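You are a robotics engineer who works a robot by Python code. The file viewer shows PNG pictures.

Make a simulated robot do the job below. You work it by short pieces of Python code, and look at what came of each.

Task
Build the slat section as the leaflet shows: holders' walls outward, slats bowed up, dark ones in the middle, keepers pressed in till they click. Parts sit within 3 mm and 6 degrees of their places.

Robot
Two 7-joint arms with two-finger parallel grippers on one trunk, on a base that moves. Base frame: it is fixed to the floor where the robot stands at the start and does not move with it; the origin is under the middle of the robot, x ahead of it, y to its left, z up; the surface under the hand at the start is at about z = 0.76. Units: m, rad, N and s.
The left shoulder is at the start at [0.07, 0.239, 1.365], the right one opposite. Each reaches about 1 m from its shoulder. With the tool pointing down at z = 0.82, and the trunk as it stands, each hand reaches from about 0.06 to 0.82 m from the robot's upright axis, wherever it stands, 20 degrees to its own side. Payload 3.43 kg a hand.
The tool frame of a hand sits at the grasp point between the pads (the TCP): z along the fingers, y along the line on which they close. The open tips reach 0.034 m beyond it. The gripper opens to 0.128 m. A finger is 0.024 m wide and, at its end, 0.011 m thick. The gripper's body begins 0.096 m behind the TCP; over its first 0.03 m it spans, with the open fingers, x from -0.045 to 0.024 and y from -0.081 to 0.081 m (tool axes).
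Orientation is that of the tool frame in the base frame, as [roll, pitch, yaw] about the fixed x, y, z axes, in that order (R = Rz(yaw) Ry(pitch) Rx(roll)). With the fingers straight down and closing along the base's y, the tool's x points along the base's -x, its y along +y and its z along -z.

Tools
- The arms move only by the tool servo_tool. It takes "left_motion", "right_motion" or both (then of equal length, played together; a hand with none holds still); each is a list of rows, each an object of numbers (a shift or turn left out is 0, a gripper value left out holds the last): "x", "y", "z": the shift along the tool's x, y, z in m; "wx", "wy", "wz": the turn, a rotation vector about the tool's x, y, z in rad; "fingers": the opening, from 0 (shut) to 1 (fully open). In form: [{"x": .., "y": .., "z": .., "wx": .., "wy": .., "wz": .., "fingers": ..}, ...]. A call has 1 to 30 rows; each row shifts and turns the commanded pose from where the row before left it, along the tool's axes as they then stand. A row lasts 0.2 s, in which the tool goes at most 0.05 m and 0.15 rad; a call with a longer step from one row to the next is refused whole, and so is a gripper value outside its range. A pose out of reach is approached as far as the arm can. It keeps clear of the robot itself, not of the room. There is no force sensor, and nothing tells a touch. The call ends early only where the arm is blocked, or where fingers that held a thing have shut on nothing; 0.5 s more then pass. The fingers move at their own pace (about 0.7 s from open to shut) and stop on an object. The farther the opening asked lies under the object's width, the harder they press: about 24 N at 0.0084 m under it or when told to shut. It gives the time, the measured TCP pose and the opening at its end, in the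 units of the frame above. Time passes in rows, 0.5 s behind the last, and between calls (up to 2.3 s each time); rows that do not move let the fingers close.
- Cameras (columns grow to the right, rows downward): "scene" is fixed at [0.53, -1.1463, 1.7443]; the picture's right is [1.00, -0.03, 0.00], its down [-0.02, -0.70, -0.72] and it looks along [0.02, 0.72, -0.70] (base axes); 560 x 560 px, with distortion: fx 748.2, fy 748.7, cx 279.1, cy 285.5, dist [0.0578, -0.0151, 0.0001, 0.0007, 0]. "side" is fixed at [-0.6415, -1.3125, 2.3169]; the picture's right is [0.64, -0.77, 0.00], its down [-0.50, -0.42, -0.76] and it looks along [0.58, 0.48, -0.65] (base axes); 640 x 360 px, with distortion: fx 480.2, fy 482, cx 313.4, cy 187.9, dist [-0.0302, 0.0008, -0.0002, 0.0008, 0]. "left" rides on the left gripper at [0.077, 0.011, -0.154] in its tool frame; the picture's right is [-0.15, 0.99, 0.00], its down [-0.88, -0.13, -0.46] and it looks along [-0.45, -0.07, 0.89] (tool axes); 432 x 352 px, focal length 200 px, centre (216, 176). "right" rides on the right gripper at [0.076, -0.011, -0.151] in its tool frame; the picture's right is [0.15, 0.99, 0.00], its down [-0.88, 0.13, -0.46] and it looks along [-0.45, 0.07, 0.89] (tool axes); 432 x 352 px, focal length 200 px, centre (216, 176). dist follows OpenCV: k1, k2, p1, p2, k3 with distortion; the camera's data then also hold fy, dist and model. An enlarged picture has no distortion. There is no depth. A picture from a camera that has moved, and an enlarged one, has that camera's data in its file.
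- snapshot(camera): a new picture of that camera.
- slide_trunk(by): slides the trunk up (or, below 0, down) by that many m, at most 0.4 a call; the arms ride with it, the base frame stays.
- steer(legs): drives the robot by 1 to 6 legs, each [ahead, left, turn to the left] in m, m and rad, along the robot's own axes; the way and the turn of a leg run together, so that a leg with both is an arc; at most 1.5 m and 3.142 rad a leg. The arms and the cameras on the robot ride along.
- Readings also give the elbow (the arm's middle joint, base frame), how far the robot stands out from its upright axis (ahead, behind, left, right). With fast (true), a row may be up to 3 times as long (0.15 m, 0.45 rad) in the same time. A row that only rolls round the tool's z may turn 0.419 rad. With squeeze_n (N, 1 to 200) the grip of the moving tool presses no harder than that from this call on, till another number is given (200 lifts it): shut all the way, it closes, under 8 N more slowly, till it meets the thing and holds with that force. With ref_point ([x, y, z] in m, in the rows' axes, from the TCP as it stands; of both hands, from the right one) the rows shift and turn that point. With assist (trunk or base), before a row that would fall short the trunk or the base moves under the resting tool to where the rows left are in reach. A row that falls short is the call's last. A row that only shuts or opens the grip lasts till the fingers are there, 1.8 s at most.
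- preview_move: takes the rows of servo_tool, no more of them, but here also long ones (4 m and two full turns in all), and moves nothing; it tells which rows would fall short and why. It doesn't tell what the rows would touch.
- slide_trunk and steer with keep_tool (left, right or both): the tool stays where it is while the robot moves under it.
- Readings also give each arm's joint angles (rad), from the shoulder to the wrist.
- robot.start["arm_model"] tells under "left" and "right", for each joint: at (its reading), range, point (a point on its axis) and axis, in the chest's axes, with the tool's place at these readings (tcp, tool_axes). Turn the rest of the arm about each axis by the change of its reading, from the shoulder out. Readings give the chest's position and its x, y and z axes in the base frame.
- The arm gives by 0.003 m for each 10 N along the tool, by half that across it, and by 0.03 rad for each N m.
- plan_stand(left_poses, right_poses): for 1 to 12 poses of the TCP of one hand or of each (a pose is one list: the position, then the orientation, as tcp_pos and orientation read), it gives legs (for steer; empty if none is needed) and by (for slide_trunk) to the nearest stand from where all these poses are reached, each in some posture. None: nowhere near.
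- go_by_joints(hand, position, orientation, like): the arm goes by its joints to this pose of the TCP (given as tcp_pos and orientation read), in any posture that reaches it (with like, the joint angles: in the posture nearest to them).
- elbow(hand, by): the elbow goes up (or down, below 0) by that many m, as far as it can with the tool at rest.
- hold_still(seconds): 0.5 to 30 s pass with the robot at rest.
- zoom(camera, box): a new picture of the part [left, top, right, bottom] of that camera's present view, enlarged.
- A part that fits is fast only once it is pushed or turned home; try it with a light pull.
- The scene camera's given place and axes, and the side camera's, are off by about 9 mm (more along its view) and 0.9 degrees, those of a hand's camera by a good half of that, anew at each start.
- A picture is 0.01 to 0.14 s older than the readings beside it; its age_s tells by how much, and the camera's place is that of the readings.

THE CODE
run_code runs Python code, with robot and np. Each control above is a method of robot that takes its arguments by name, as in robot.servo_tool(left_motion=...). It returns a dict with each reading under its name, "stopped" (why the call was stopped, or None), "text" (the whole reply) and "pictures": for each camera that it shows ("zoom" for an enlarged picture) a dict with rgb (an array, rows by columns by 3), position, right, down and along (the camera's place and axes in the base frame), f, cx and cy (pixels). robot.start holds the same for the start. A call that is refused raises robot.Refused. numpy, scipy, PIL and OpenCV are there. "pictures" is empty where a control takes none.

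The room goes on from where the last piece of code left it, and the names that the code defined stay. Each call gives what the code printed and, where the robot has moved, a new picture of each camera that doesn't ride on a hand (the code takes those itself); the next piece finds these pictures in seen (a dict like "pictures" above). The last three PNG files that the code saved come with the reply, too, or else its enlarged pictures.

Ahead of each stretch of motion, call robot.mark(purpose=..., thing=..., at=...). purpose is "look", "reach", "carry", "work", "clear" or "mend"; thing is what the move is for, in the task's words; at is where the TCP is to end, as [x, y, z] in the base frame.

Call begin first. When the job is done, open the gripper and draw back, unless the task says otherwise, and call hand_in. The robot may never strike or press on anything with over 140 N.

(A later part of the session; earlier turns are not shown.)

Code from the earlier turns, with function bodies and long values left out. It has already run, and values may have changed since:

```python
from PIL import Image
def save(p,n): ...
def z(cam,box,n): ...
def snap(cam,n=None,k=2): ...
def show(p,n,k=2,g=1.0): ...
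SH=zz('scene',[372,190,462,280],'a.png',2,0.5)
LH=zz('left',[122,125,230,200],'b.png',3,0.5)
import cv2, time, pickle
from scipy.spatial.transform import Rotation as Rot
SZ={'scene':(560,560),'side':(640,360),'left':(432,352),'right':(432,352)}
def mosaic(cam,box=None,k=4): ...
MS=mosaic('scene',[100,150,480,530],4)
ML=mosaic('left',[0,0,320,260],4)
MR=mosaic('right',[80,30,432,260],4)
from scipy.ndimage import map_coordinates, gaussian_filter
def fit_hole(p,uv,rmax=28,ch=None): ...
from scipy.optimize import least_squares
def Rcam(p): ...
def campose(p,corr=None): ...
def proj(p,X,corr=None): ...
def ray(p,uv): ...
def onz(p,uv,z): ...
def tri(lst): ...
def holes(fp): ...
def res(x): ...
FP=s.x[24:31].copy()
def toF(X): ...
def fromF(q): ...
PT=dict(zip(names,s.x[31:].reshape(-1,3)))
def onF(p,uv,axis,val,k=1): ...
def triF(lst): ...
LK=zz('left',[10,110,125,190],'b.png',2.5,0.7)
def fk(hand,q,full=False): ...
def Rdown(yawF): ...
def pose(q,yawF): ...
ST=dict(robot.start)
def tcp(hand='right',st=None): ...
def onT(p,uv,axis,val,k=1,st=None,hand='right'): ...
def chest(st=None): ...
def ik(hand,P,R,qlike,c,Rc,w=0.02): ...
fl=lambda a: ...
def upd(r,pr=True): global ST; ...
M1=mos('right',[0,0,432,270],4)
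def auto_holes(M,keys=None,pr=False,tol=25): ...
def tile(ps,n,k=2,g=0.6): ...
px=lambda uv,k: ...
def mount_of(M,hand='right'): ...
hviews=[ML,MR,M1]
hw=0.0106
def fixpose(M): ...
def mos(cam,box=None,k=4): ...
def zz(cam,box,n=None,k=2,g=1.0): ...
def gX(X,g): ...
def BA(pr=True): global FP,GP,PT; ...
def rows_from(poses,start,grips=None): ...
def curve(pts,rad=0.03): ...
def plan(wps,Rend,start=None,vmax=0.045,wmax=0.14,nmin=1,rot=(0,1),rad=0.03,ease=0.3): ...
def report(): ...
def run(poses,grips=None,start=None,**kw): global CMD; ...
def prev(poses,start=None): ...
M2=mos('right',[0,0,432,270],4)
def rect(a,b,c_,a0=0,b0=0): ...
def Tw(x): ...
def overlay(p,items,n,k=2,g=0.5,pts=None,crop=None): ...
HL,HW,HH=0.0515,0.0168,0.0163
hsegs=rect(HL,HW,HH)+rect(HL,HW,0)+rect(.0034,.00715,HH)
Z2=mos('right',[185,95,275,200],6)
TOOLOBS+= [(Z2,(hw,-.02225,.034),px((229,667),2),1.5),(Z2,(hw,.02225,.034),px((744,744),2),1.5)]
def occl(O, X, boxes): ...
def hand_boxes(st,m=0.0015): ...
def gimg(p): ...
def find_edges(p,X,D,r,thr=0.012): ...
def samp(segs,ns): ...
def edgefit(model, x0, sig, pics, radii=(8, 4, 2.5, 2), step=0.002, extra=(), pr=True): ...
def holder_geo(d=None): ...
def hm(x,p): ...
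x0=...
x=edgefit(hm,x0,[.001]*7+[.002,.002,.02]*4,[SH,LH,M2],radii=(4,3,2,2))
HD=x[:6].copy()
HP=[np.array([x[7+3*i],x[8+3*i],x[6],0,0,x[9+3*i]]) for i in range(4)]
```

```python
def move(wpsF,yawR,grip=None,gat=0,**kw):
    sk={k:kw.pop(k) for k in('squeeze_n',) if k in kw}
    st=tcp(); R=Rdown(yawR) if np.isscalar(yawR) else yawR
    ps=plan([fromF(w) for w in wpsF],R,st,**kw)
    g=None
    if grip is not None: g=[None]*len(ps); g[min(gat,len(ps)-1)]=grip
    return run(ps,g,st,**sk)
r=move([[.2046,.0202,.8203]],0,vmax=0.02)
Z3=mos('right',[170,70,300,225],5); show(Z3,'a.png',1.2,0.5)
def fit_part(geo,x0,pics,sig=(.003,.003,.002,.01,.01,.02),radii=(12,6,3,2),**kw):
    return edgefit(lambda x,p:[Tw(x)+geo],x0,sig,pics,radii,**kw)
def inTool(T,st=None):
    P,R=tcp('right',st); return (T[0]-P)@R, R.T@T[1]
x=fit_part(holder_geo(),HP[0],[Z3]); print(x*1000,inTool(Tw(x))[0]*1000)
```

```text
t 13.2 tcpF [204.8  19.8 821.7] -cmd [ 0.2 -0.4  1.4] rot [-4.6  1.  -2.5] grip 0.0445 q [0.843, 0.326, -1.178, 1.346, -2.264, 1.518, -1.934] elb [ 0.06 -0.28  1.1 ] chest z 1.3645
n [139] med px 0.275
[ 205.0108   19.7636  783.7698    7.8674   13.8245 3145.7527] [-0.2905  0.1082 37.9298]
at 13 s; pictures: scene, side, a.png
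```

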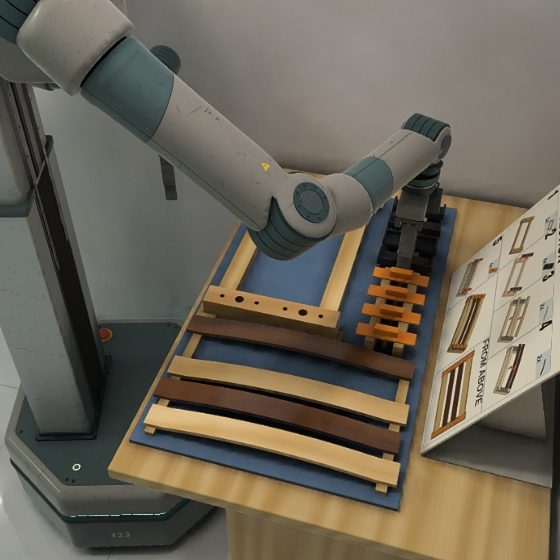

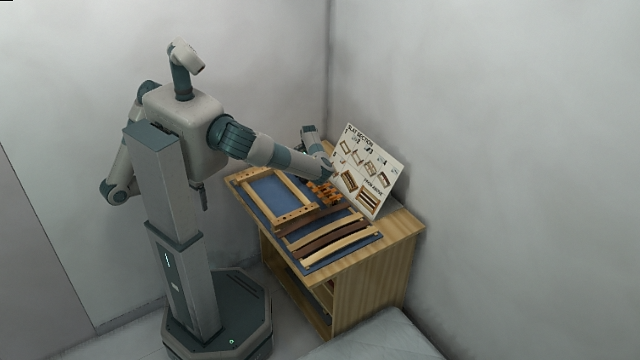

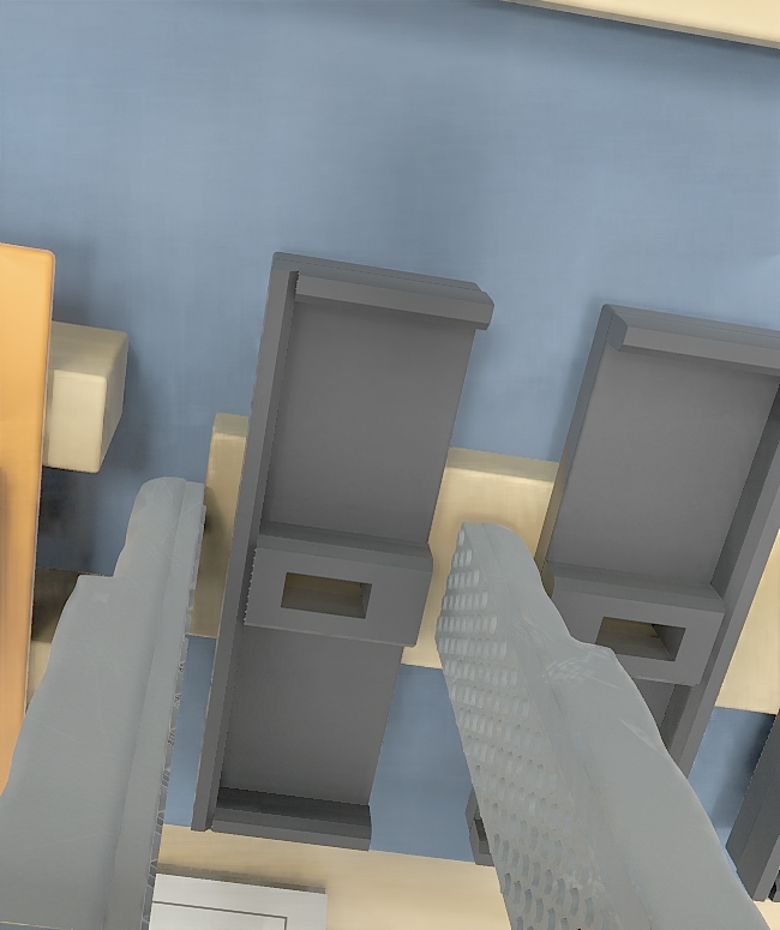

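```python
def grip(w,**kw):
    r=robot.servo_tool(right_motion=[dict(fingers=float(w/0.128))],**kw); upd(r,False)
    if r['stopped']: print('STOPPED',r['stopped'])
    report(); return r
ZB=FP[2]; UA=FP[5]; VL=FP[4]
grip(0)
x=fit_part(holder_geo(),HP[0],[mos('right',[170,70,300,225],5)]); print(x*1000,inTool(Tw(x))[0]*1000); G=inTool(Tw(x))
if 0.029<ST['right_grip_width']<0.036:
    robot.mark(purpose='carry',thing='first holder, onto the right beam',at=fl(fromF([UA,-VL,ZB+.038])))
    move([[.2046,.02,.895],[UA+.015,-VL+.02,.895],[UA,-VL,.870]],0,vmax=0.04)
    M3=mos('right',[0,0,432,270],4); show(M3,'a.png',0.6,0.6); auto_holes(M3,pr=True)
    def szoom(qF,n=None,half=47,cam='scene',k=1.5,g=0.6):
        p0=dict(robot.start['pictures'][cam]); p0['cam']=cam; uv=proj(p0,fromF(qF)); W_,H_=SZ[cam]; hx=half*W_/560; hy=half*H_/560
        return zz(cam,[uv[0]-hx,uv[1]-hy,uv[0]+hx,uv[1]+hy],n,k,g)
    S3=szoom([UA,-VL,.825],'b.png'); D3=szoom([UA,-VL,.825],'c.png',cam='side')
```

```text
t 14.8 tcpF [205.   19.8 822.2] -cmd [ 0.4 -0.4  1.9] rot [ 1.6  4.  -2.5] grip 0.0337 q [0.843, 0.328, -1.176, 1.347, -2.257, 1.517, -1.937] elb [ 0.06 -0.29  1.1 ] chest z 1.3644
n [78] med px 0.235
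[ 205.0082   18.4657  790.1123  -12.1274 -131.3666 3114.6379] [-0.1608 -1.3798 32.0852]
t 18.3 tcpF [  55.  -183.2  869.3] -cmd [-2.9  1.5 -0.7] rot [ 5.6 -1.  -5.5] grip 0.0337 q [0.585, 0.866, -1.126, 2.147, -2.264, 1.578, -1.702] elb [-0.02 -0.51  1.12] chest z 1.3654
B1 True [ 4.16 -3.1 ] 0.994 0.17
B2 True [ 3.62 -2.34] 1.012 0.1
B3 False [ 7.36 -2.69] 1.344 6.42
B4 False [-10.3   -9.28] 1.21 5.72
B5 False [-5.67 -6.64] 1.438 1.73
at 18 s; pictures: scene, side, a.png, b.png, c.png
```

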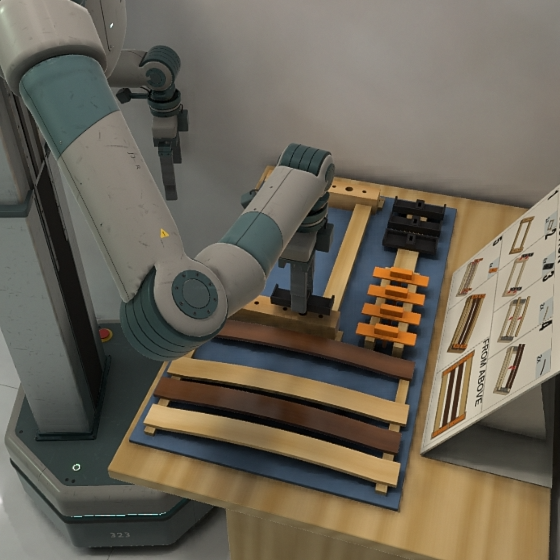

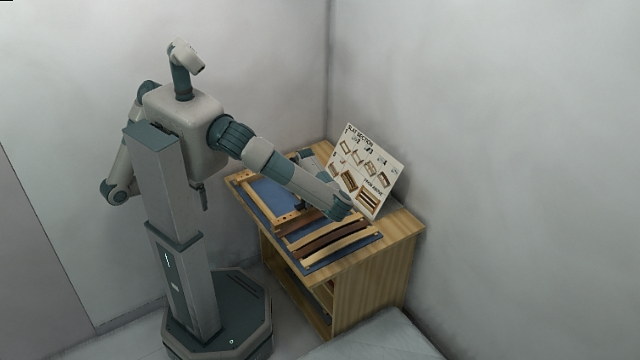

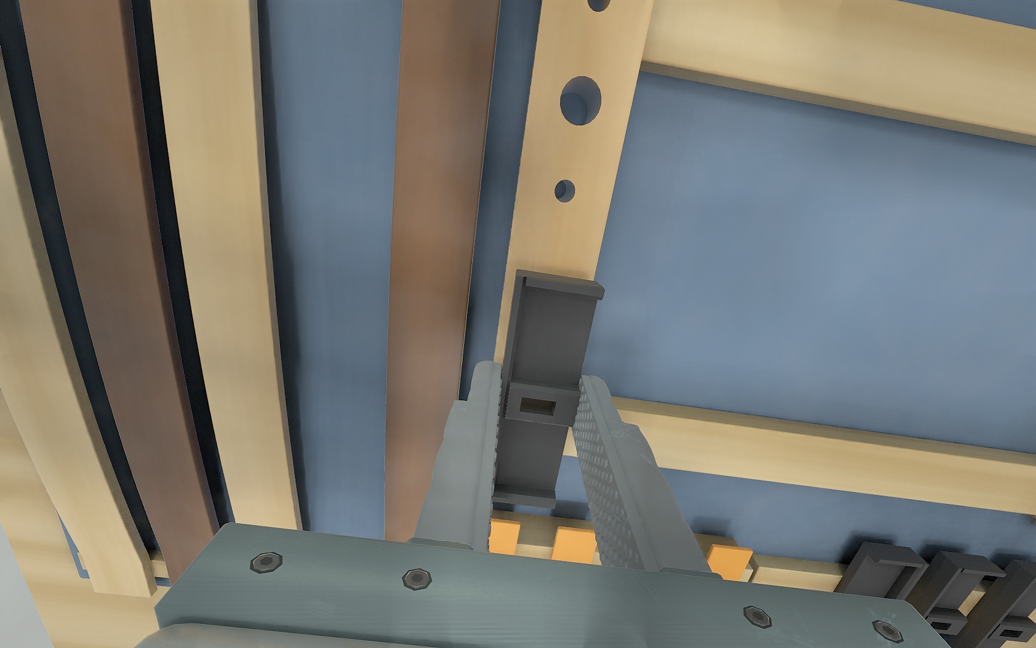

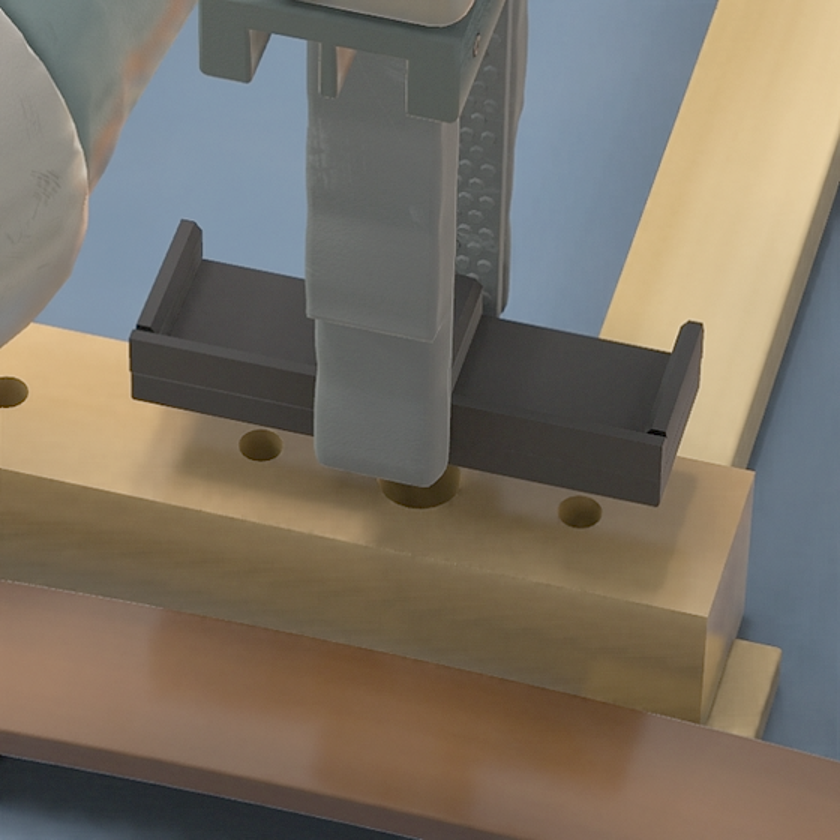

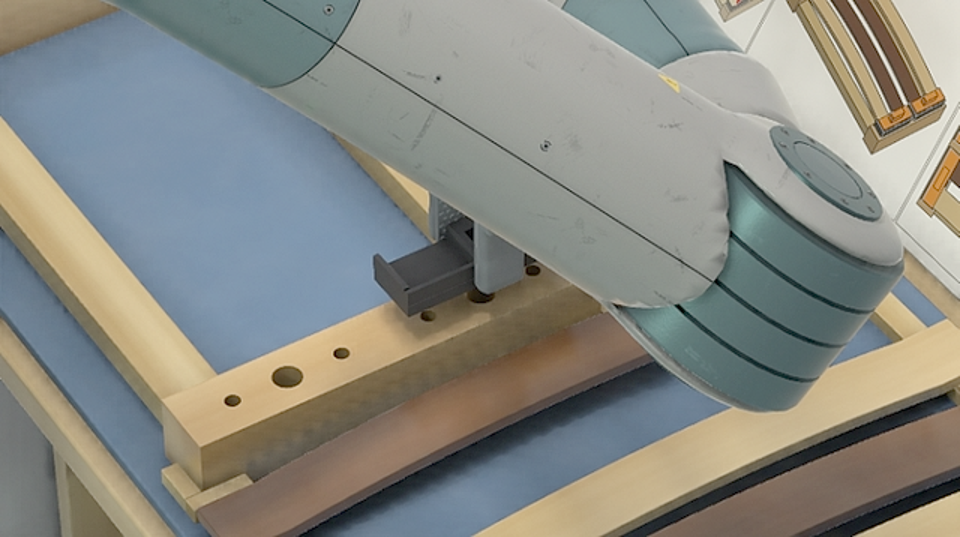

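```python
hviews.append(M3); BA(); ZB=FP[2]; UA=FP[5]; VL=FP[4]
FD=np.array([0.1197,0.020,0.0815,0.1115,-0.0125]) # beam half length, half width, rail inner u, rail outer u, rail top dz
def frame_geo(d=None,rings=True):
    a,b,ri,ro,dz=FD if d is None else d; L=FP[4]
    segs=[];bx=[]
    for s in(-1,1):
        for (p0,p1) in rect(a,b,0,0,s*L):
            p0=np.array(p0);p1=np.array(p1); n=3 if np.linalg.norm(p1-p0)>.1 else 1
            segs+=[(p0+(p1-p0)*i/n,p0+(p1-p0)*(i+1)/n) for i in range(n)]
        bx.append(((-a,s*L-b,-.042),(a,s*L+b,0)))
        for u_ in(ri,ro): segs+=[((s*u_,v0,dz),(s*u_,v0+0.105,dz)) for v0 in(-.1575,-.0525,.0525)]
        bx.append(((min(s*ri,s*ro),-L,dz-.02),(max(s*ri,s*ro),L,dz)))
    return segs,bx
print('rail',triF([(MS,(1024,217),1),(M2,(1132,177),.75)]),triF([(MS,(1086,228),1),(M2,(1088,278),.75)]))
FD[2:]=[triF([(MS,(1024,217),1),(M2,(1132,177),.75)])[0],triF([(MS,(1086,228),1),(M2,(1088,278),.75)])[0],triF([(MS,(1086,228),1),(M2,(1088,278),.75)])[2]-ZB]
FD=edgefit(lambda x,p:[Tw([0,0,FP[2],0,0,0])+frame_geo(x)],FD,[.001]*5,[MS,ML,MR,M1,M2],radii=(3,2,2),step=.004); print(FD*1000)
P,R=tcp(); x0=np.r_[toF(P+R@[0,0,.0379]),0,0,np.pi]
for pics in([M3],[S3],[M3,S3,D3]):
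    x=fit_part(holder_geo(),x0,pics,sig=(.003,.003,.003,.02,.05,.02),radii=(6,4,3,2)); T=inTool(Tw(x)); print(x*1000,T[0]*1000,Rot.from_matrix(T[1]).as_euler('xyz'))
print(auto_holes(S3,pr=True),auto_holes(D3,pr=True))
tile([overlay(M3,[],None,2,pts=M3['_pts'],crop=[760,420,1080,880]),overlay(S3,[],None,2,pts=S3['_pts'],crop=[60,120,500,400])],'a.png',0.8,1)
```

```text
[[-0.2, -0.0], [-0.2, 0.5], [-0.4, -0.7], [-0.1, 0.3], [0.9, -0.1], [0.0, -0.3], [0.3, -0.0], [-0.5, -1.0], [0.2, 1.5], [1.2, 0.1], [-1.0, -0.2], [-0.6, -0.3], [-0.3, -0.3]]
67.9305845612572 442 [11.4394  0.7353  0.0427  9.5507]
scene [ 0.7  9.7 -7.3  3.4 -8.3 -6. ] [1.3 1.  1.8 0.7 1.  0.9]
side [  0.5   3.6 -10.6   4.9   1.2  -7.3] [3.7 3.7 3.7 1.6 1.6 1.4]
left [ 4.7 -3.2 -6.6  2.6  3.4 -4. ] [1.1 1.1 1.  4.8 4.7 2.6]
right [ -9.6  -2.2 -15.    2.2   5.1  -5. ] [0.3 0.5 0.8 1.5 1.4 1.1]
[ 586.22  -65.03  809.06 -303.27  184.73   57.93   31.96] [0.39 0.41 0.9  1.16 0.26 0.08 0.05]
left [-1.13  0.19  0.18 -2.98  2.41  4.73]
right [-0.43  0.35 -0.06  0.26 -0.22  0.41]
right [ 0.43  0.39 -0.48  0.92  0.22 -0.28]
right [-0.09 -0.12  0.49  0.26  0.04 -1.46]
right [ 0.24 -0.59  0.05 -0.65 -0.21  0.91]
rail [0.0782 0.1645 0.7892] [0.1111 0.1661 0.788 ]
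n [559, 336, 251, 434, 201] med px 0.015
[119.8984  20.0383  78.0362 111.6383 -18.6193]
n [106] med px 0.205
[  56.1207 -183.9986  831.8054    9.7659    1.5468 3141.8307] [-0.8987 -0.7393 37.492 ] [ 3.1374  0.0026 -0.0056]
n [94] med px 0.215
[  56.7232 -184.5541  832.21      0.3262   -6.8318 3138.2192] [-1.5045 -1.2893 37.0848] [-3.1364 -0.0058 -0.002 ]
n [90, 93, 71] med px 0.24
[  56.4681 -183.9615  831.4132   -2.0323   -8.1971 3139.5353] [-1.2455 -0.7025 37.8848] [-3.134  -0.0072 -0.0033]
B3 True [-0.09  0.15] 0.992 0.09
B4 False [-0.38 -4.47] 1.015 0.5
B5 True [0.12 0.19] 0.997 0.08
B0 True [-0.1   0.85] 0.989 0.05
B1 True [-0.11  0.78] 1.005 0.05
B2 True [-0.17  0.68] 0.999 0.08
B3 True [-0.1   0.83] 0.97 0.09
B4 False [-3.24 -3.33] 1.403 0.83
B5 False [-0.54 -2.29] 1.299 0.42
['B3', 'B5'] ['B0', 'B1', 'B2', 'B3']
at 18 s; pictures: a.png
```

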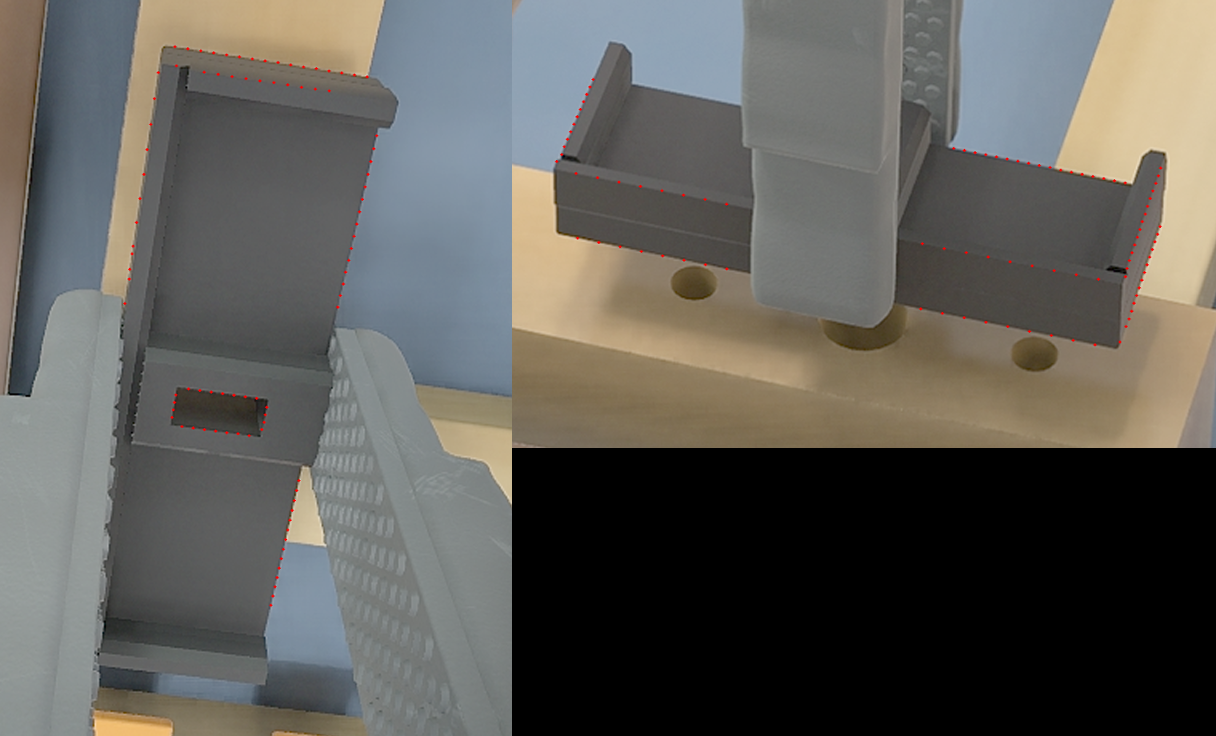

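```python
def localize(M,statics=(),extra=(),pr=True,radii=(7,4,2.5,2)):
    # refine the hand pose of this picture on the frame's edges and holes
    Pt,Rt=tcp('right',M['st']); sg=np.array([.0007]*3+[.002]*3)
    def seta(a): M['adj']=np.r_[a[:3]+np.cross(a[3:],M['position']-Pt),a[3:]]; M['dtool']=a
    seta(np.zeros(6)); X=[];D=[];B=[];Wt=[]
    for j,(P,R,segs,bx) in enumerate([Tw([0,0,FP[2],0,0,0])+frame_geo()]+list(statics)):
        a,d=samp(segs,[int(np.clip(np.linalg.norm(np.subtract(*s_))/.003,4,25)) for s_ in segs]); X.append(P+a@R.T); D.append(d@R.T); B+=[(P,R,lo,hi) for lo,hi in bx]; Wt.append(np.full(len(a),1 if j==0 else .5))
    th=np.linspace(0,2*np.pi,20,endpoint=False)
    for k,c_ in holes(FP).items():
        r0=.008 if k[1] in'14' else .00425; X.append(c_+r0*np.c_[np.cos(th),np.sin(th),0*th]); D.append(np.c_[-np.sin(th),np.cos(th),0*th]); Wt.append(np.full(20,1.5))
    X=np.vstack(X);D=np.vstack(D);Wt=np.concatenate(Wt); y=np.zeros(6)
    for r in radii:
        t,Rc_=campose(M); front=((X-t)@Rc_)[:,2]>.03
        e,nv,ok,st_=find_edges(M,X[front],D[front],r,thr=.02); ok&=~occl(t,X[front],B+hand_boxes(M['st'],.003)+list(extra))
        def f(y):
            seta(y*sg); return np.r_[(((proj(M,X[front])-e)*nv).sum(1)*Wt[front])[ok]/0.7,y*2]
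        s=least_squares(f,y,loss='cauchy' if r<5 else 'soft_l1',f_scale=1.5); y=s.x; seta(y*sg)
    M['_lpts']=e[ok]
    if pr: print('loc n',ok.sum(),'dtool F',(M['dtool'].reshape(2,3)@Rot.from_euler('z',FP[3]).as_matrix()*1000).round(2).ravel(),'med',np.median(np.abs(s.fun[:-6])*.7).round(2))
    return M
def wboxes(T,geo,m=0.002): return [(T[0],T[1],np.array(lo)-m,np.array(hi)+m) for lo,hi in geo[1]]
def xF(T):
    Rf=Rot.from_euler('z',FP[3]).as_matrix().T@T[1]; n=Rf[:,2]; rv=np.cross([0,0,1],n); rv=rv*np.arcsin(np.linalg.norm(rv))/max(np.linalg.norm(rv),1e-12)
    Rz=Rot.from_rotvec(rv).as_matrix().T@Rf; return np.r_[toF(T[0]),rv[:2],np.arctan2(Rz[1,0],Rz[0,0])]
def held(G):
    P,R=tcp(); return P+R@G[0],R@G[1]
def shift_part(xnow,xgoals,**kw):
    # move the hand so that the held part goes from xnow through the goals
    P,R=tcp(); Tn=Tw(xnow); wps=[]
    for xg in xgoals:
        Tg=Tw(xg); dR=Tg[1]@Tn[1].T; wps.append(toF(Tg[0]+dR@(P-Tn[0])))
    return move(wps,dR@R,**kw)
def meas_holder(G,n='a.png',side=False):
    x0=xF(held(G)); M=mos('right',[60,0,400,230],4); localize(M,extra=wboxes(Tw(x0),holder_geo()))
    S=szoom(x0[:3]); out=[]
    for pics in([M],[S],[M,S]):
        x=fit_part(holder_geo(),x0,pics,sig=(.002,.002,.002,.005,.02,.01),radii=(6,4,3,2),pr=False); T=inTool(Tw(x)); print([len(p['_pts']) for p in pics],(x*1000).round(2),(T[0]*1000).round(2)); out.append(x)
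    if n: tile([overlay(M,[],None,1.2,pts=M['_pts'],crop=[470,400,900,870]),overlay(S,[],None,1,pts=S['_pts'])],n,1,1)
    return out,M,S
G=inTool(Tw(x))
shift_part(x,[[UA,-VL,ZB+.0155,0,0,np.pi]],nmin=3)
(xh,xs,x),M,S=meas_holder(G)
```

```text
t 19.1 tcpF [  58.1 -183.8  863.1] -cmd [1.2 0.5 0.6] rot [-2.  -8.2 -2.1] grip 0.0337 q [0.579, 0.864, -1.129, 2.129, -2.269, 1.564, -1.712] elb [-0.01 -0.52  1.12] chest z 1.3654
loc n 224 dtool F [-0.38 -0.58  0.58  2.13  0.08  1.53] med 0.23
[106] [  58.24 -184.34  826.24    6.7     1.07 3141.64] [-0.08 -0.75 36.86]
[93] [  58.9  -185.    826.27    1.05   -7.14 3137.75] [-0.74 -1.4  36.82]
[96, 91] [  58.6  -184.22  825.43    2.25   -3.75 3140.9 ] [-0.44 -0.62 37.66]
at 19 s; pictures: scene, side, a.png
```

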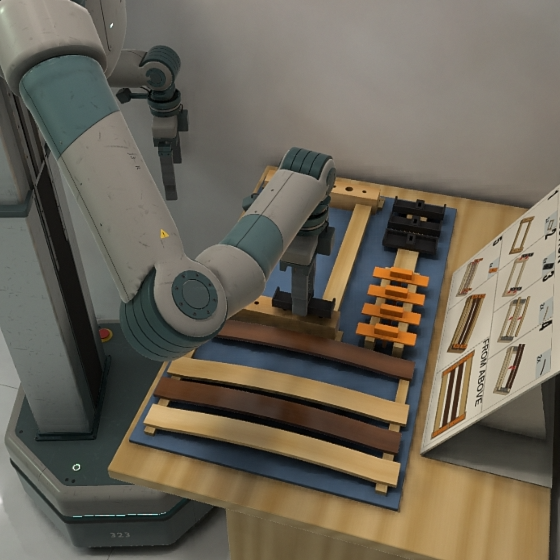

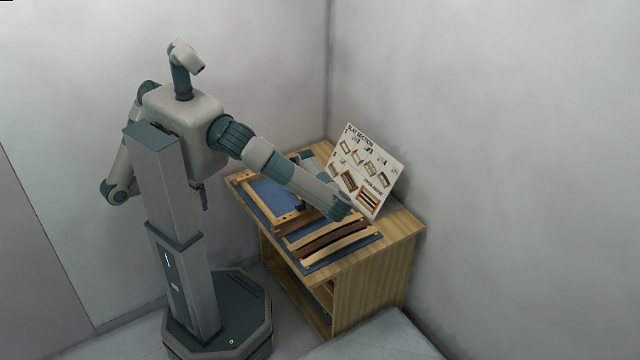

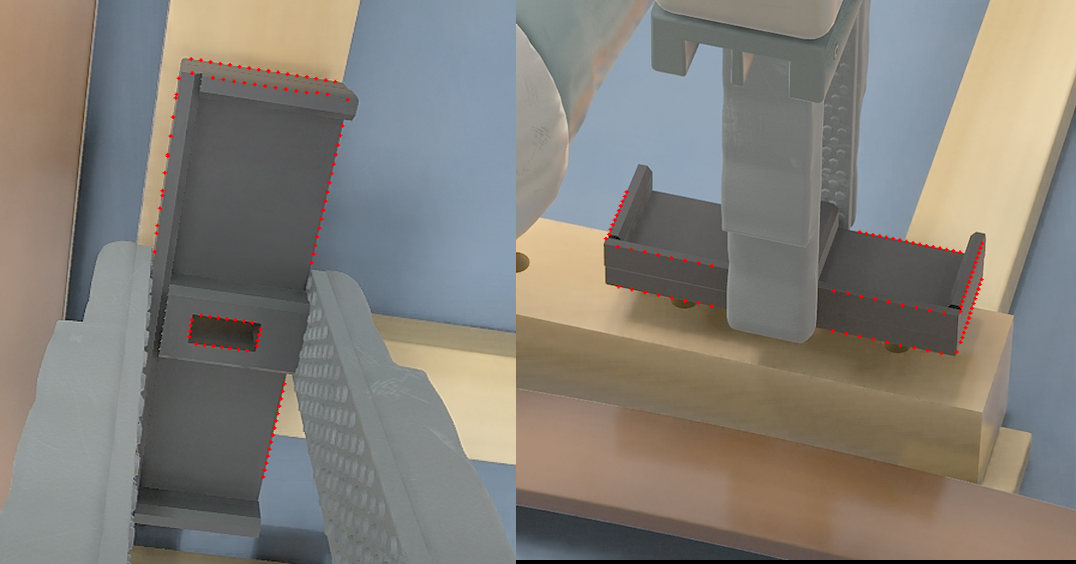

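```python
x=np.array([.0585,-.18435,.8256,0,0,np.pi]); G=inTool(Tw(x))
shift_part(x,[[UA,-VL,ZB+.0135,0,0,np.pi],[UA,-VL,ZB+.004,0,0,np.pi]],nmin=5,rad=.002)
(xh,xs,x),M,S=meas_holder(G)
```

```text
t 20.3 tcpF [  58.2 -184.6  850.4] -cmd [ 0.6 -0.4 -0.2] rot [-3.9 10.   0. ] grip 0.0337 q [0.569, 0.857, -1.138, 2.098, -2.278, 1.541, -1.726] elb [-0.02 -0.51  1.12] chest z 1.3654
loc n 211 dtool F [-0.23 -0.1   0.41  4.76 -0.13  1.64] med 0.23
[100] [   58.06  -184.68   813.3      5.41    13.9  -3141.56] [-0.22 -0.11 37.1 ]
[91] [   58.54  -184.97   813.01    -0.08     1.32 -3145.74] [-0.7  -0.4  37.38]
[98, 90] [   58.36  -184.58   812.65     2.05     6.02 -3142.14] [-0.53 -0.02 37.74]
at 20 s; pictures: scene, side, a.png
```

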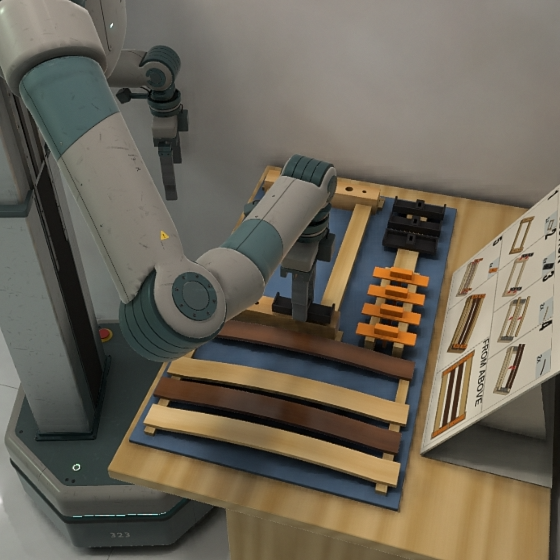

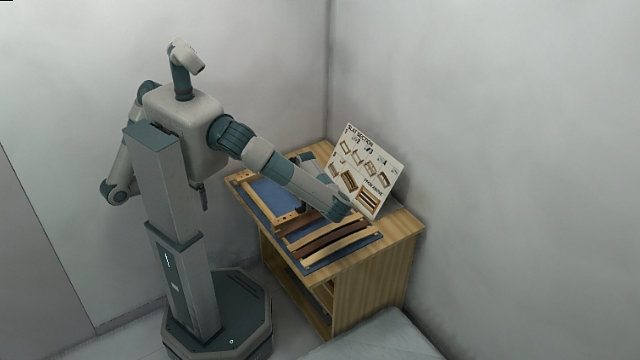

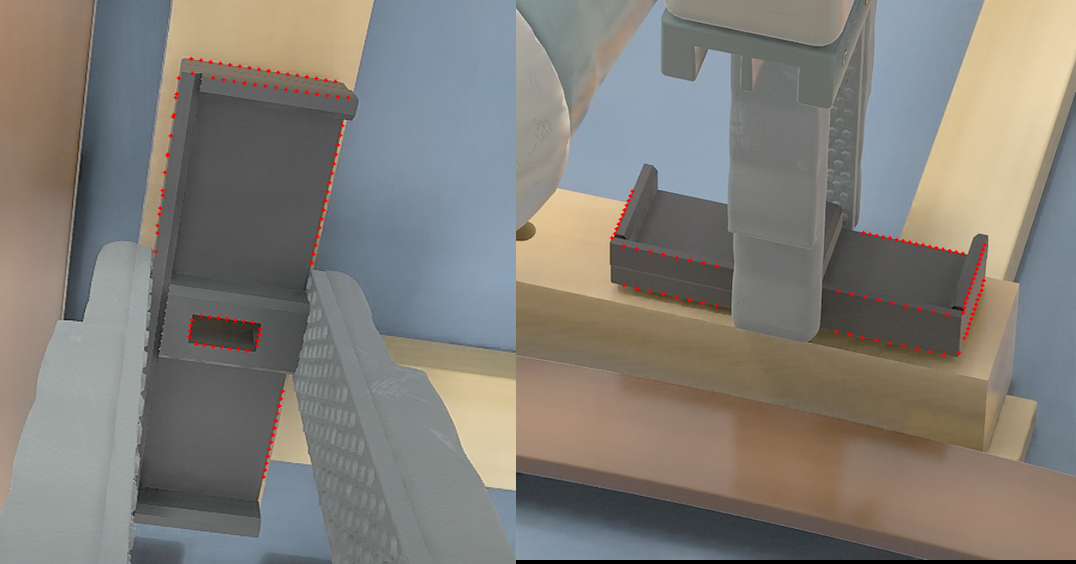

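```python
def dz(steps,grips=None,**kw):
    P,R=tcp(); ps=[(P+np.array([0,0,d]),R) for d in np.cumsum(steps)]
    return run(ps,grips,(P,R),**kw)
robot.mark(purpose='work',thing='first holder, press home on the beam',at=fl(fromF([UA,-VL,ZB+.0377])))
dz([-.003,-.003,-.002])
(xh,xs,x),M,S=meas_holder(G)
```

```text
t 21.1 tcpF [  57.7 -184.2  846.6] -cmd [-0.4  0.4  4.2] rot [-1. -6.  2.] grip 0.0337 q [0.565, 0.853, -1.141, 2.089, -2.286, 1.536, -1.73] elb [-0.02 -0.51  1.12] chest z 1.3665
loc n 206 dtool F [-0.01 -0.81  0.94  3.96  1.   -0.17] med 0.24
[109] [   58.04  -185.11   810.       0.41     7.77 -3140.91] [-0.42 -0.89 36.6 ]
[90] [   58.36  -184.73   809.09    -3.26    -2.99 -3144.55] [-0.74 -0.51 37.51]
[107, 93] [   58.32  -185.     809.42    -0.87     1.33 -3141.68] [-0.7  -0.78 37.18]
at 21 s; pictures: scene, side, a.png
```

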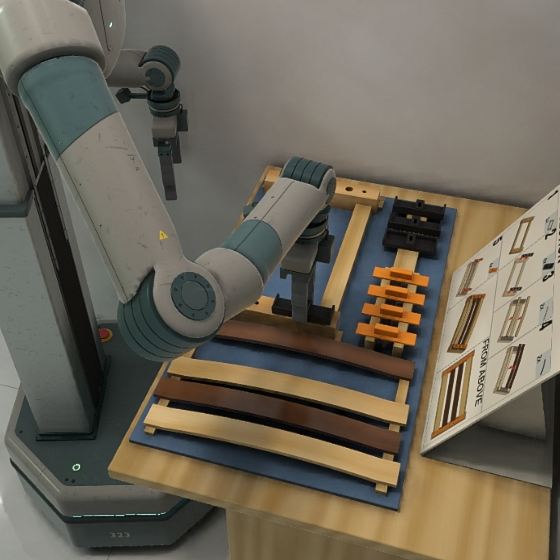

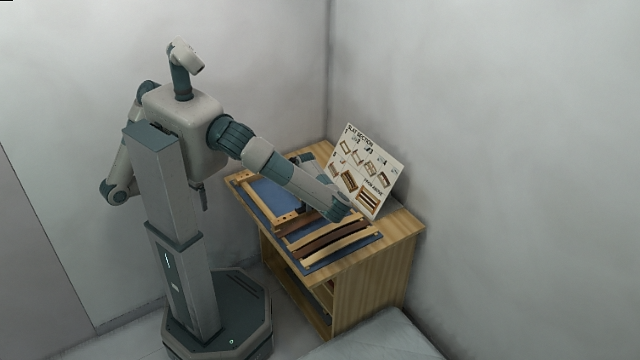

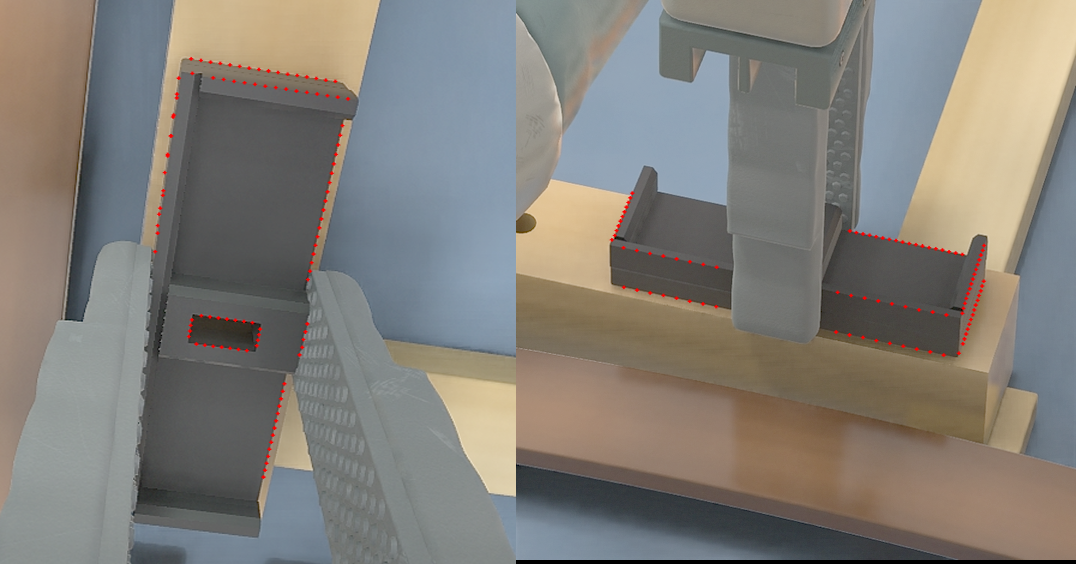

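```python
S_before=S
robot.mark(purpose='work',thing='first holder, check with a light pull',at=fl(fromF([UA,-VL,ZB+.040])))
dz([.0025])
(xh,xs,x),M,S=meas_holder(G,None)
print(fit_part(frame_geo(),[0,0,ZB,0,0,0],[S],radii=(5,3,2),extra=wboxes(Tw(x),holder_geo()))*1000)
```

```text
t 21.5 tcpF [  57.7 -184.2  846.6] -cmd [ 0.   0.  -2.5] rot [0. 0. 0.] grip 0.0337 q [0.565, 0.855, -1.141, 2.091, -2.286, 1.534, -1.728] elb [-0.02 -0.51  1.12] chest z 1.3662
loc n 205 dtool F [-0.03 -0.82  1.02  3.93  0.72 -0.16] med 0.21
[109] [   58.04  -185.11   810.1      0.81     7.11 -3140.72] [-0.42 -0.89 36.49]
[90] [   58.38  -184.83   809.2     -2.94    -2.58 -3144.68] [-0.76 -0.61 37.39]
[106, 93] [   58.32  -184.99   809.42    -0.33     1.77 -3141.43] [-0.69 -0.78 37.18]
n [111] med px 0.02
[  0.2118  -0.8613 809.5877  -1.9479  -1.3426  -0.5253]
at 22 s; pictures: scene, side, 239_zoom.png, 240_zoom.png, 241_zoom.png
```

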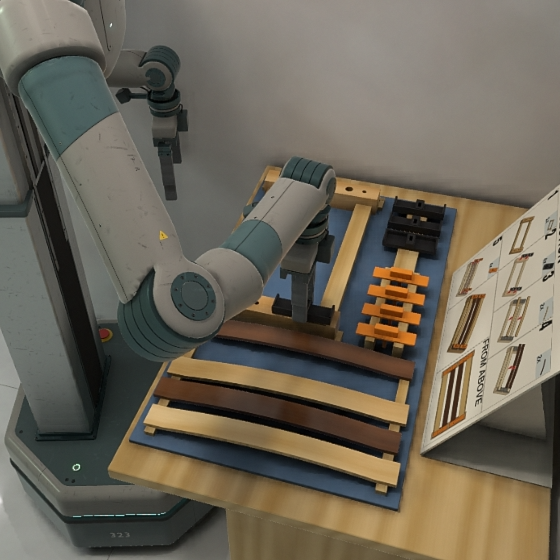

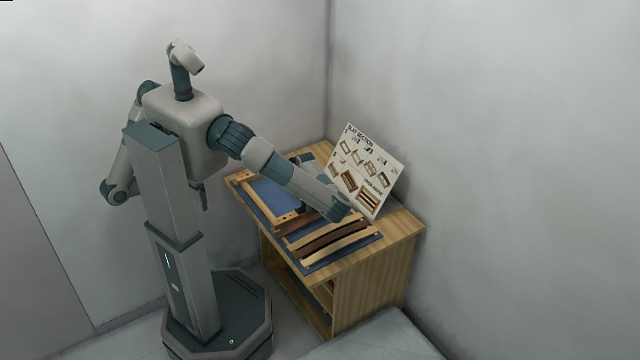

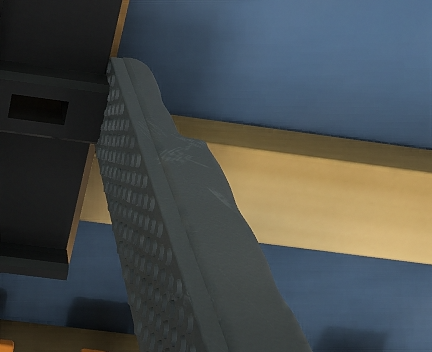

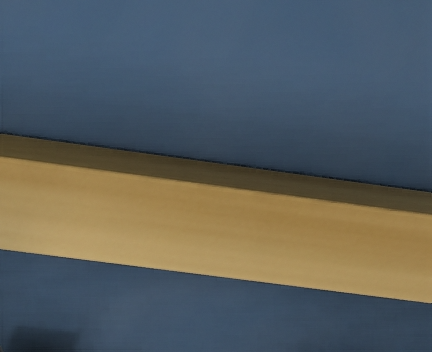

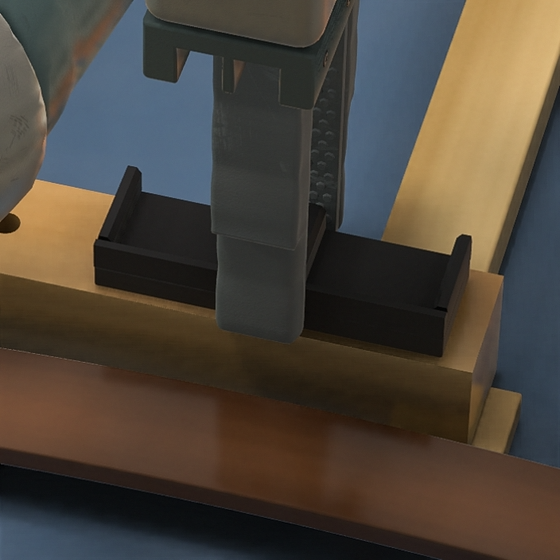

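```python
dz([.0025,.0022])
(xh,xs,x),M,S=meas_holder(G)
print(fit_part(frame_geo(),[0,0,ZB,0,0,0],[S],radii=(5,3,2),extra=wboxes(Tw(x),holder_geo()))*1000)
```

```text
t 22.3 tcpF [  57.8 -185.   849.3] -cmd [ 0.  -0.7 -2. ] rot [ 2.  2. -0.] grip 0.0337 q [0.567, 0.857, -1.141, 2.098, -2.283, 1.539, -1.724] elb [-0.02 -0.51  1.12] chest z 1.3653
loc n 210 dtool F [-0.23  0.31  0.08  3.54  0.63 -0.24] med 0.24
[100] [   57.78  -184.66   811.85     3.63     9.73 -3141.06] [-0.22  0.21 37.45]
[91] [   58.14  -184.55   811.22    -0.27    -0.38 -3144.3 ] [-0.57  0.32 38.08]
[97, 90] [   58.06  -184.55   811.25     1.96     2.8  -3142.05] [-0.5   0.32 38.05]
n [113] med px 0.03
[  0.1841  -0.7142 809.546   -1.2647  -1.7106  -0.5596]
at 22 s; pictures: scene, side, a.png
```

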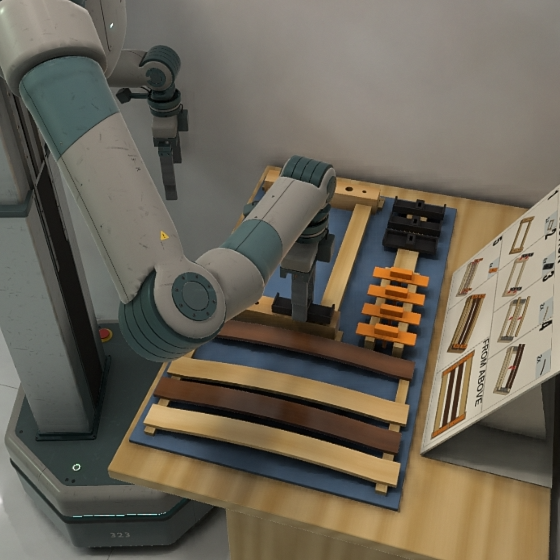

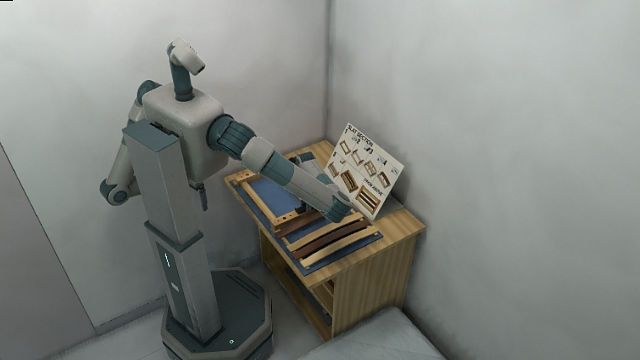

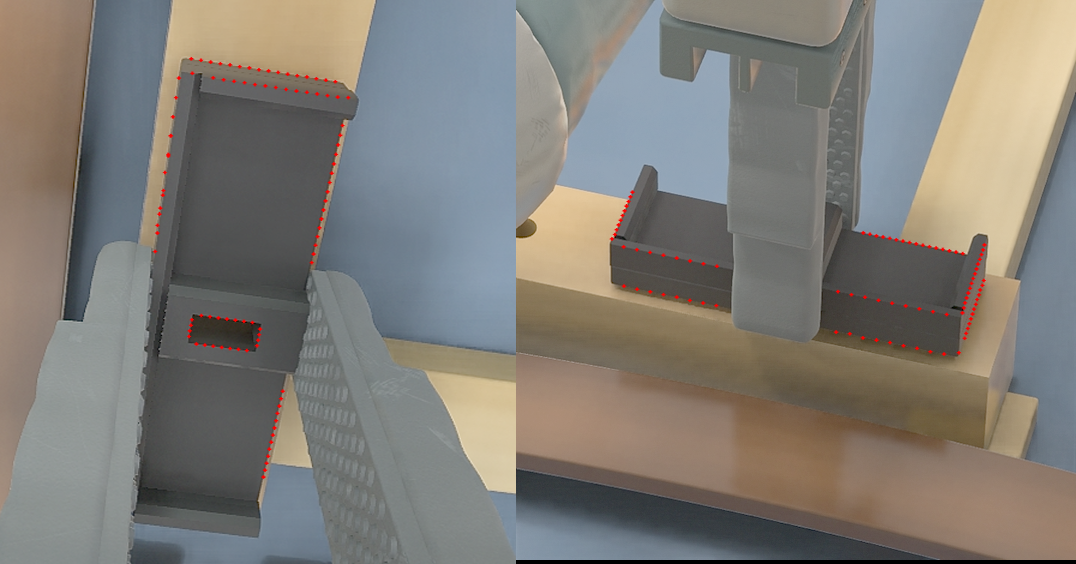

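```python
robot.mark(purpose='work',thing='first holder, press home on the beam',at=fl(fromF([UA,-VL,ZB+.0377])))
dz([-.004,-.004,-.004])
(xh,xs,x),M,S=meas_holder(G,None)
S2=szoom([UA+.03,-VL-.01,ZB],half=25); D2=szoom([UA-.04,-VL,ZB],half=25,cam='side'); tile([S2,D2],'a.png',1,0.6)
```

```text
t 23.2 tcpF [  58.4 -183.2  846.5] -cmd [0.6 1.8 9.2] rot [-2.  0.  0.] grip 0.0337 q [0.567, 0.855, -1.143, 2.086, -2.285, 1.532, -1.731] elb [-0.02 -0.51  1.12] chest z 1.3663
loc n 205 dtool F [-0.59 -1.96  1.07  4.12  0.53 -0.22] med 0.23
[109] [   58.04  -185.19   809.99     2.04     8.7  -3140.69] [ 0.12 -2.01 36.51]
[95] [   58.33  -184.83   809.11    -1.95    -2.69 -3144.24] [-0.17 -1.64 37.38]
[107, 95] [   58.33  -185.11   809.44    -0.38     0.79 -3142.12] [-0.17 -1.93 37.06]
at 23 s; pictures: scene, side, a.png
```

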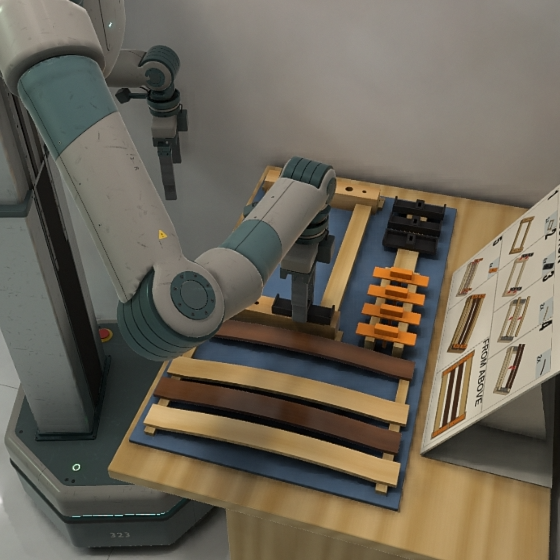

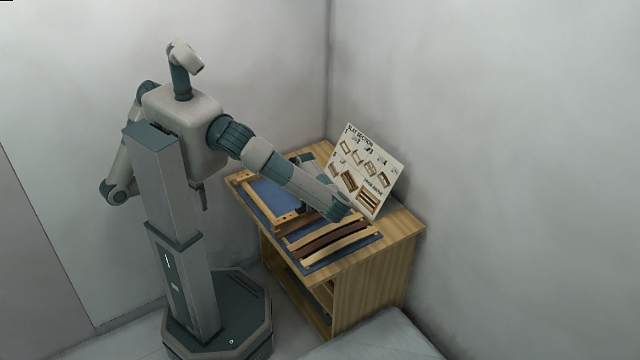

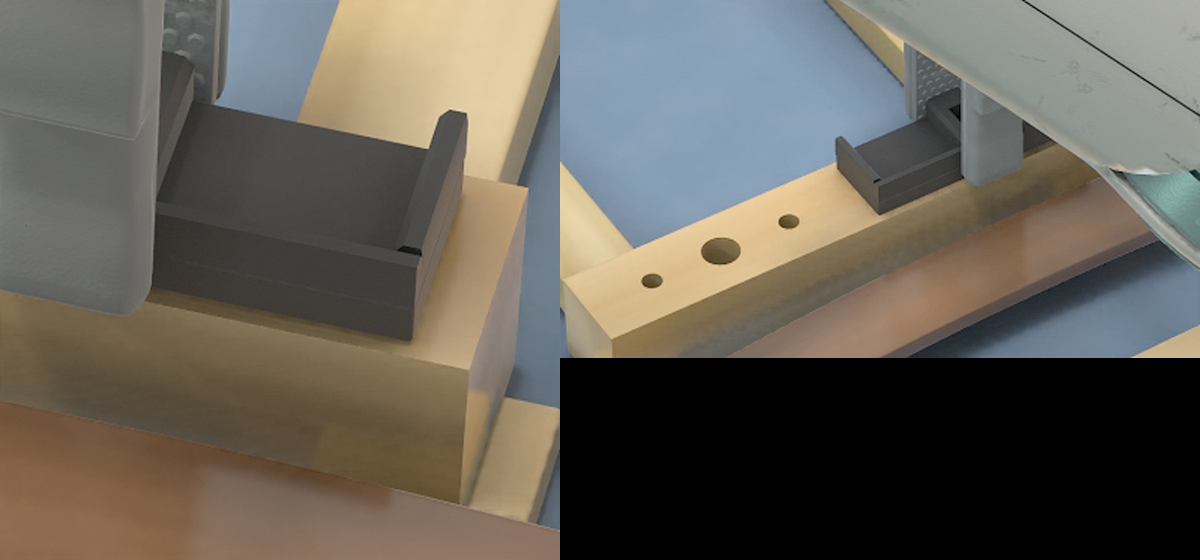

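```python
PLACED={'B1':np.array([UA,-VL,ZB,0,0,np.pi])}
robot.mark(purpose='clear',thing='first holder',at=fl(fromF([UA,-VL,.885])))
dz([.0085]); grip(.044); dz([.008,.016,.016])
p=zz('scene',[120,35,215,130],'a.png',1.2,.6); print(p['f'],p['cx'],p['cy']); PLc=p
print(fit_part(holder_geo(),PLACED['B1'],[szoom(PLACED['B1'][:3]),localize(mos('right',[60,0,400,230],4),extra=wboxes(Tw(PLACED['B1']),holder_geo()))],radii=(5,3,2))*1000)
```

```text
t 23.8 tcpF [  58.4 -183.2  846.6] -cmd [ 0.   0.  -8.4] rot [ 3.  1. -0.] grip 0.0337 q [0.567, 0.857, -1.143, 2.094, -2.285, 1.534, -1.726] elb [-0.02 -0.51  1.12] chest z 1.3657
t 24.5 tcpF [  59.8 -185.2  846.8] -cmd [ 1.5 -2.  -8.2] rot [4. 2. 3.] grip 0.0438 q [0.565, 0.857, -1.143, 2.091, -2.285, 1.531, -1.73] elb [-0.02 -0.51  1.12] chest z 1.3661
t 25.6 tcpF [  58.4 -184.9  884.7] -cmd [-1.4  0.3 -2.1] rot [-0. -2. -3.] grip 0.0438 q [0.597, 0.874, -1.098, 2.168, -2.229, 1.611, -1.703] elb [-0.02 -0.52  1.13] chest z 1.3661
4424.4 936.7 1472.9
loc n 266 dtool F [-0.41 -0.92  1.08  0.46 -1.25 -0.2 ] med 0.24
n [123, 151] med px 0.245
[  58.3633 -185.0975  809.4558    0.7774   -1.4976 3141.1224]
at 26 s; pictures: scene, side, a.png
```

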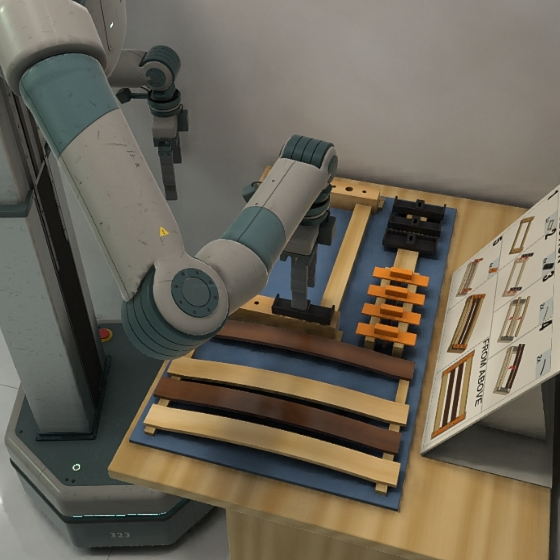

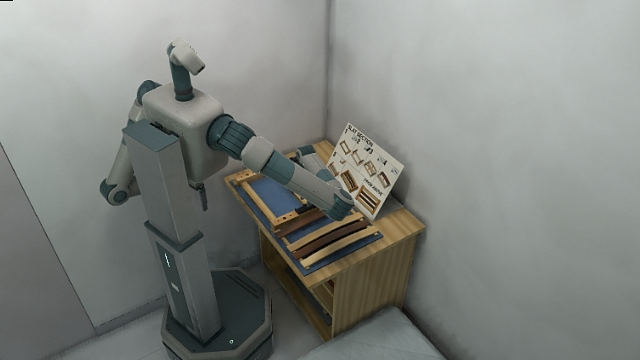

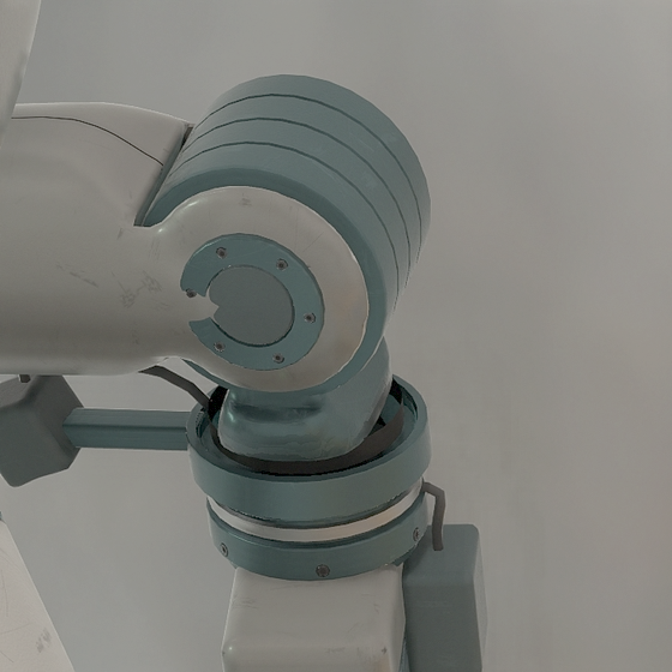

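```python
def turnvec(yawF,sign):
    R0=tcp()[1]; rv=Rot.from_matrix(R0.T@Rdown(yawF)).as_rotvec(); a=np.linalg.norm(rv)
    if np.sign(rv[2])!=sign: rv=-rv/a*(2*np.pi-a)
    return rv
robot.mark(purpose='reach',thing='second holder',at=fl(fromF([.2046,.1298,.821])))
ps=plan([fromF([.15,-.02,.90]),fromF([.2046+.002,.1298-.001,.858])],turnvec(-np.pi,1),tcp(),wmax=.148,ease=.12,rad=.08); prev(ps,tcp())
run(ps,None,tcp())
M4=mos('right',[0,0,432,270],4); show(M4,'a.png',0.6,0.6); auto_holes(M4,pr=True)
for i in(1,2,3): print(fit_part(holder_geo(),HP[i],[M4],sig=(.003,.003,.001,.003,.003,.01),radii=(10,5,3,2))*1000)
```

```text
25 every row is in reach
t 31.0 tcpF [204.7 130.5 860. ] -cmd [-1.9  1.7  2. ] rot [-1.6 -5.   6.3] grip 0.0438 q [0.862, 0.051, -1.005, 1.131, -2.426, 1.635, 1.136] elb [ 0.04 -0.17  1.1 ] chest z 1.3642
A3 False [-1.8  -7.89] 1.609 1.62
A4 False [-7.64  2.16] 1.263 10.8
A5 False [-10.45  -0.82] 2.689 0.64
B5 False [  9.52 -11.09] 1.095 4.36
n [81] med px 0.31
[205.5113  78.425  789.7142  27.4811  86.6743 -33.595 ]
n [162] med px 0.22
[ 205.0475  131.0286  784.9462    1.055    -8.5849 3144.1912]
n [131] med px 0.225
[ 204.8274  185.7362  784.766    -0.4182   -1.276  3142.952 ]
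at 31 s; pictures: scene, side, a.png
```

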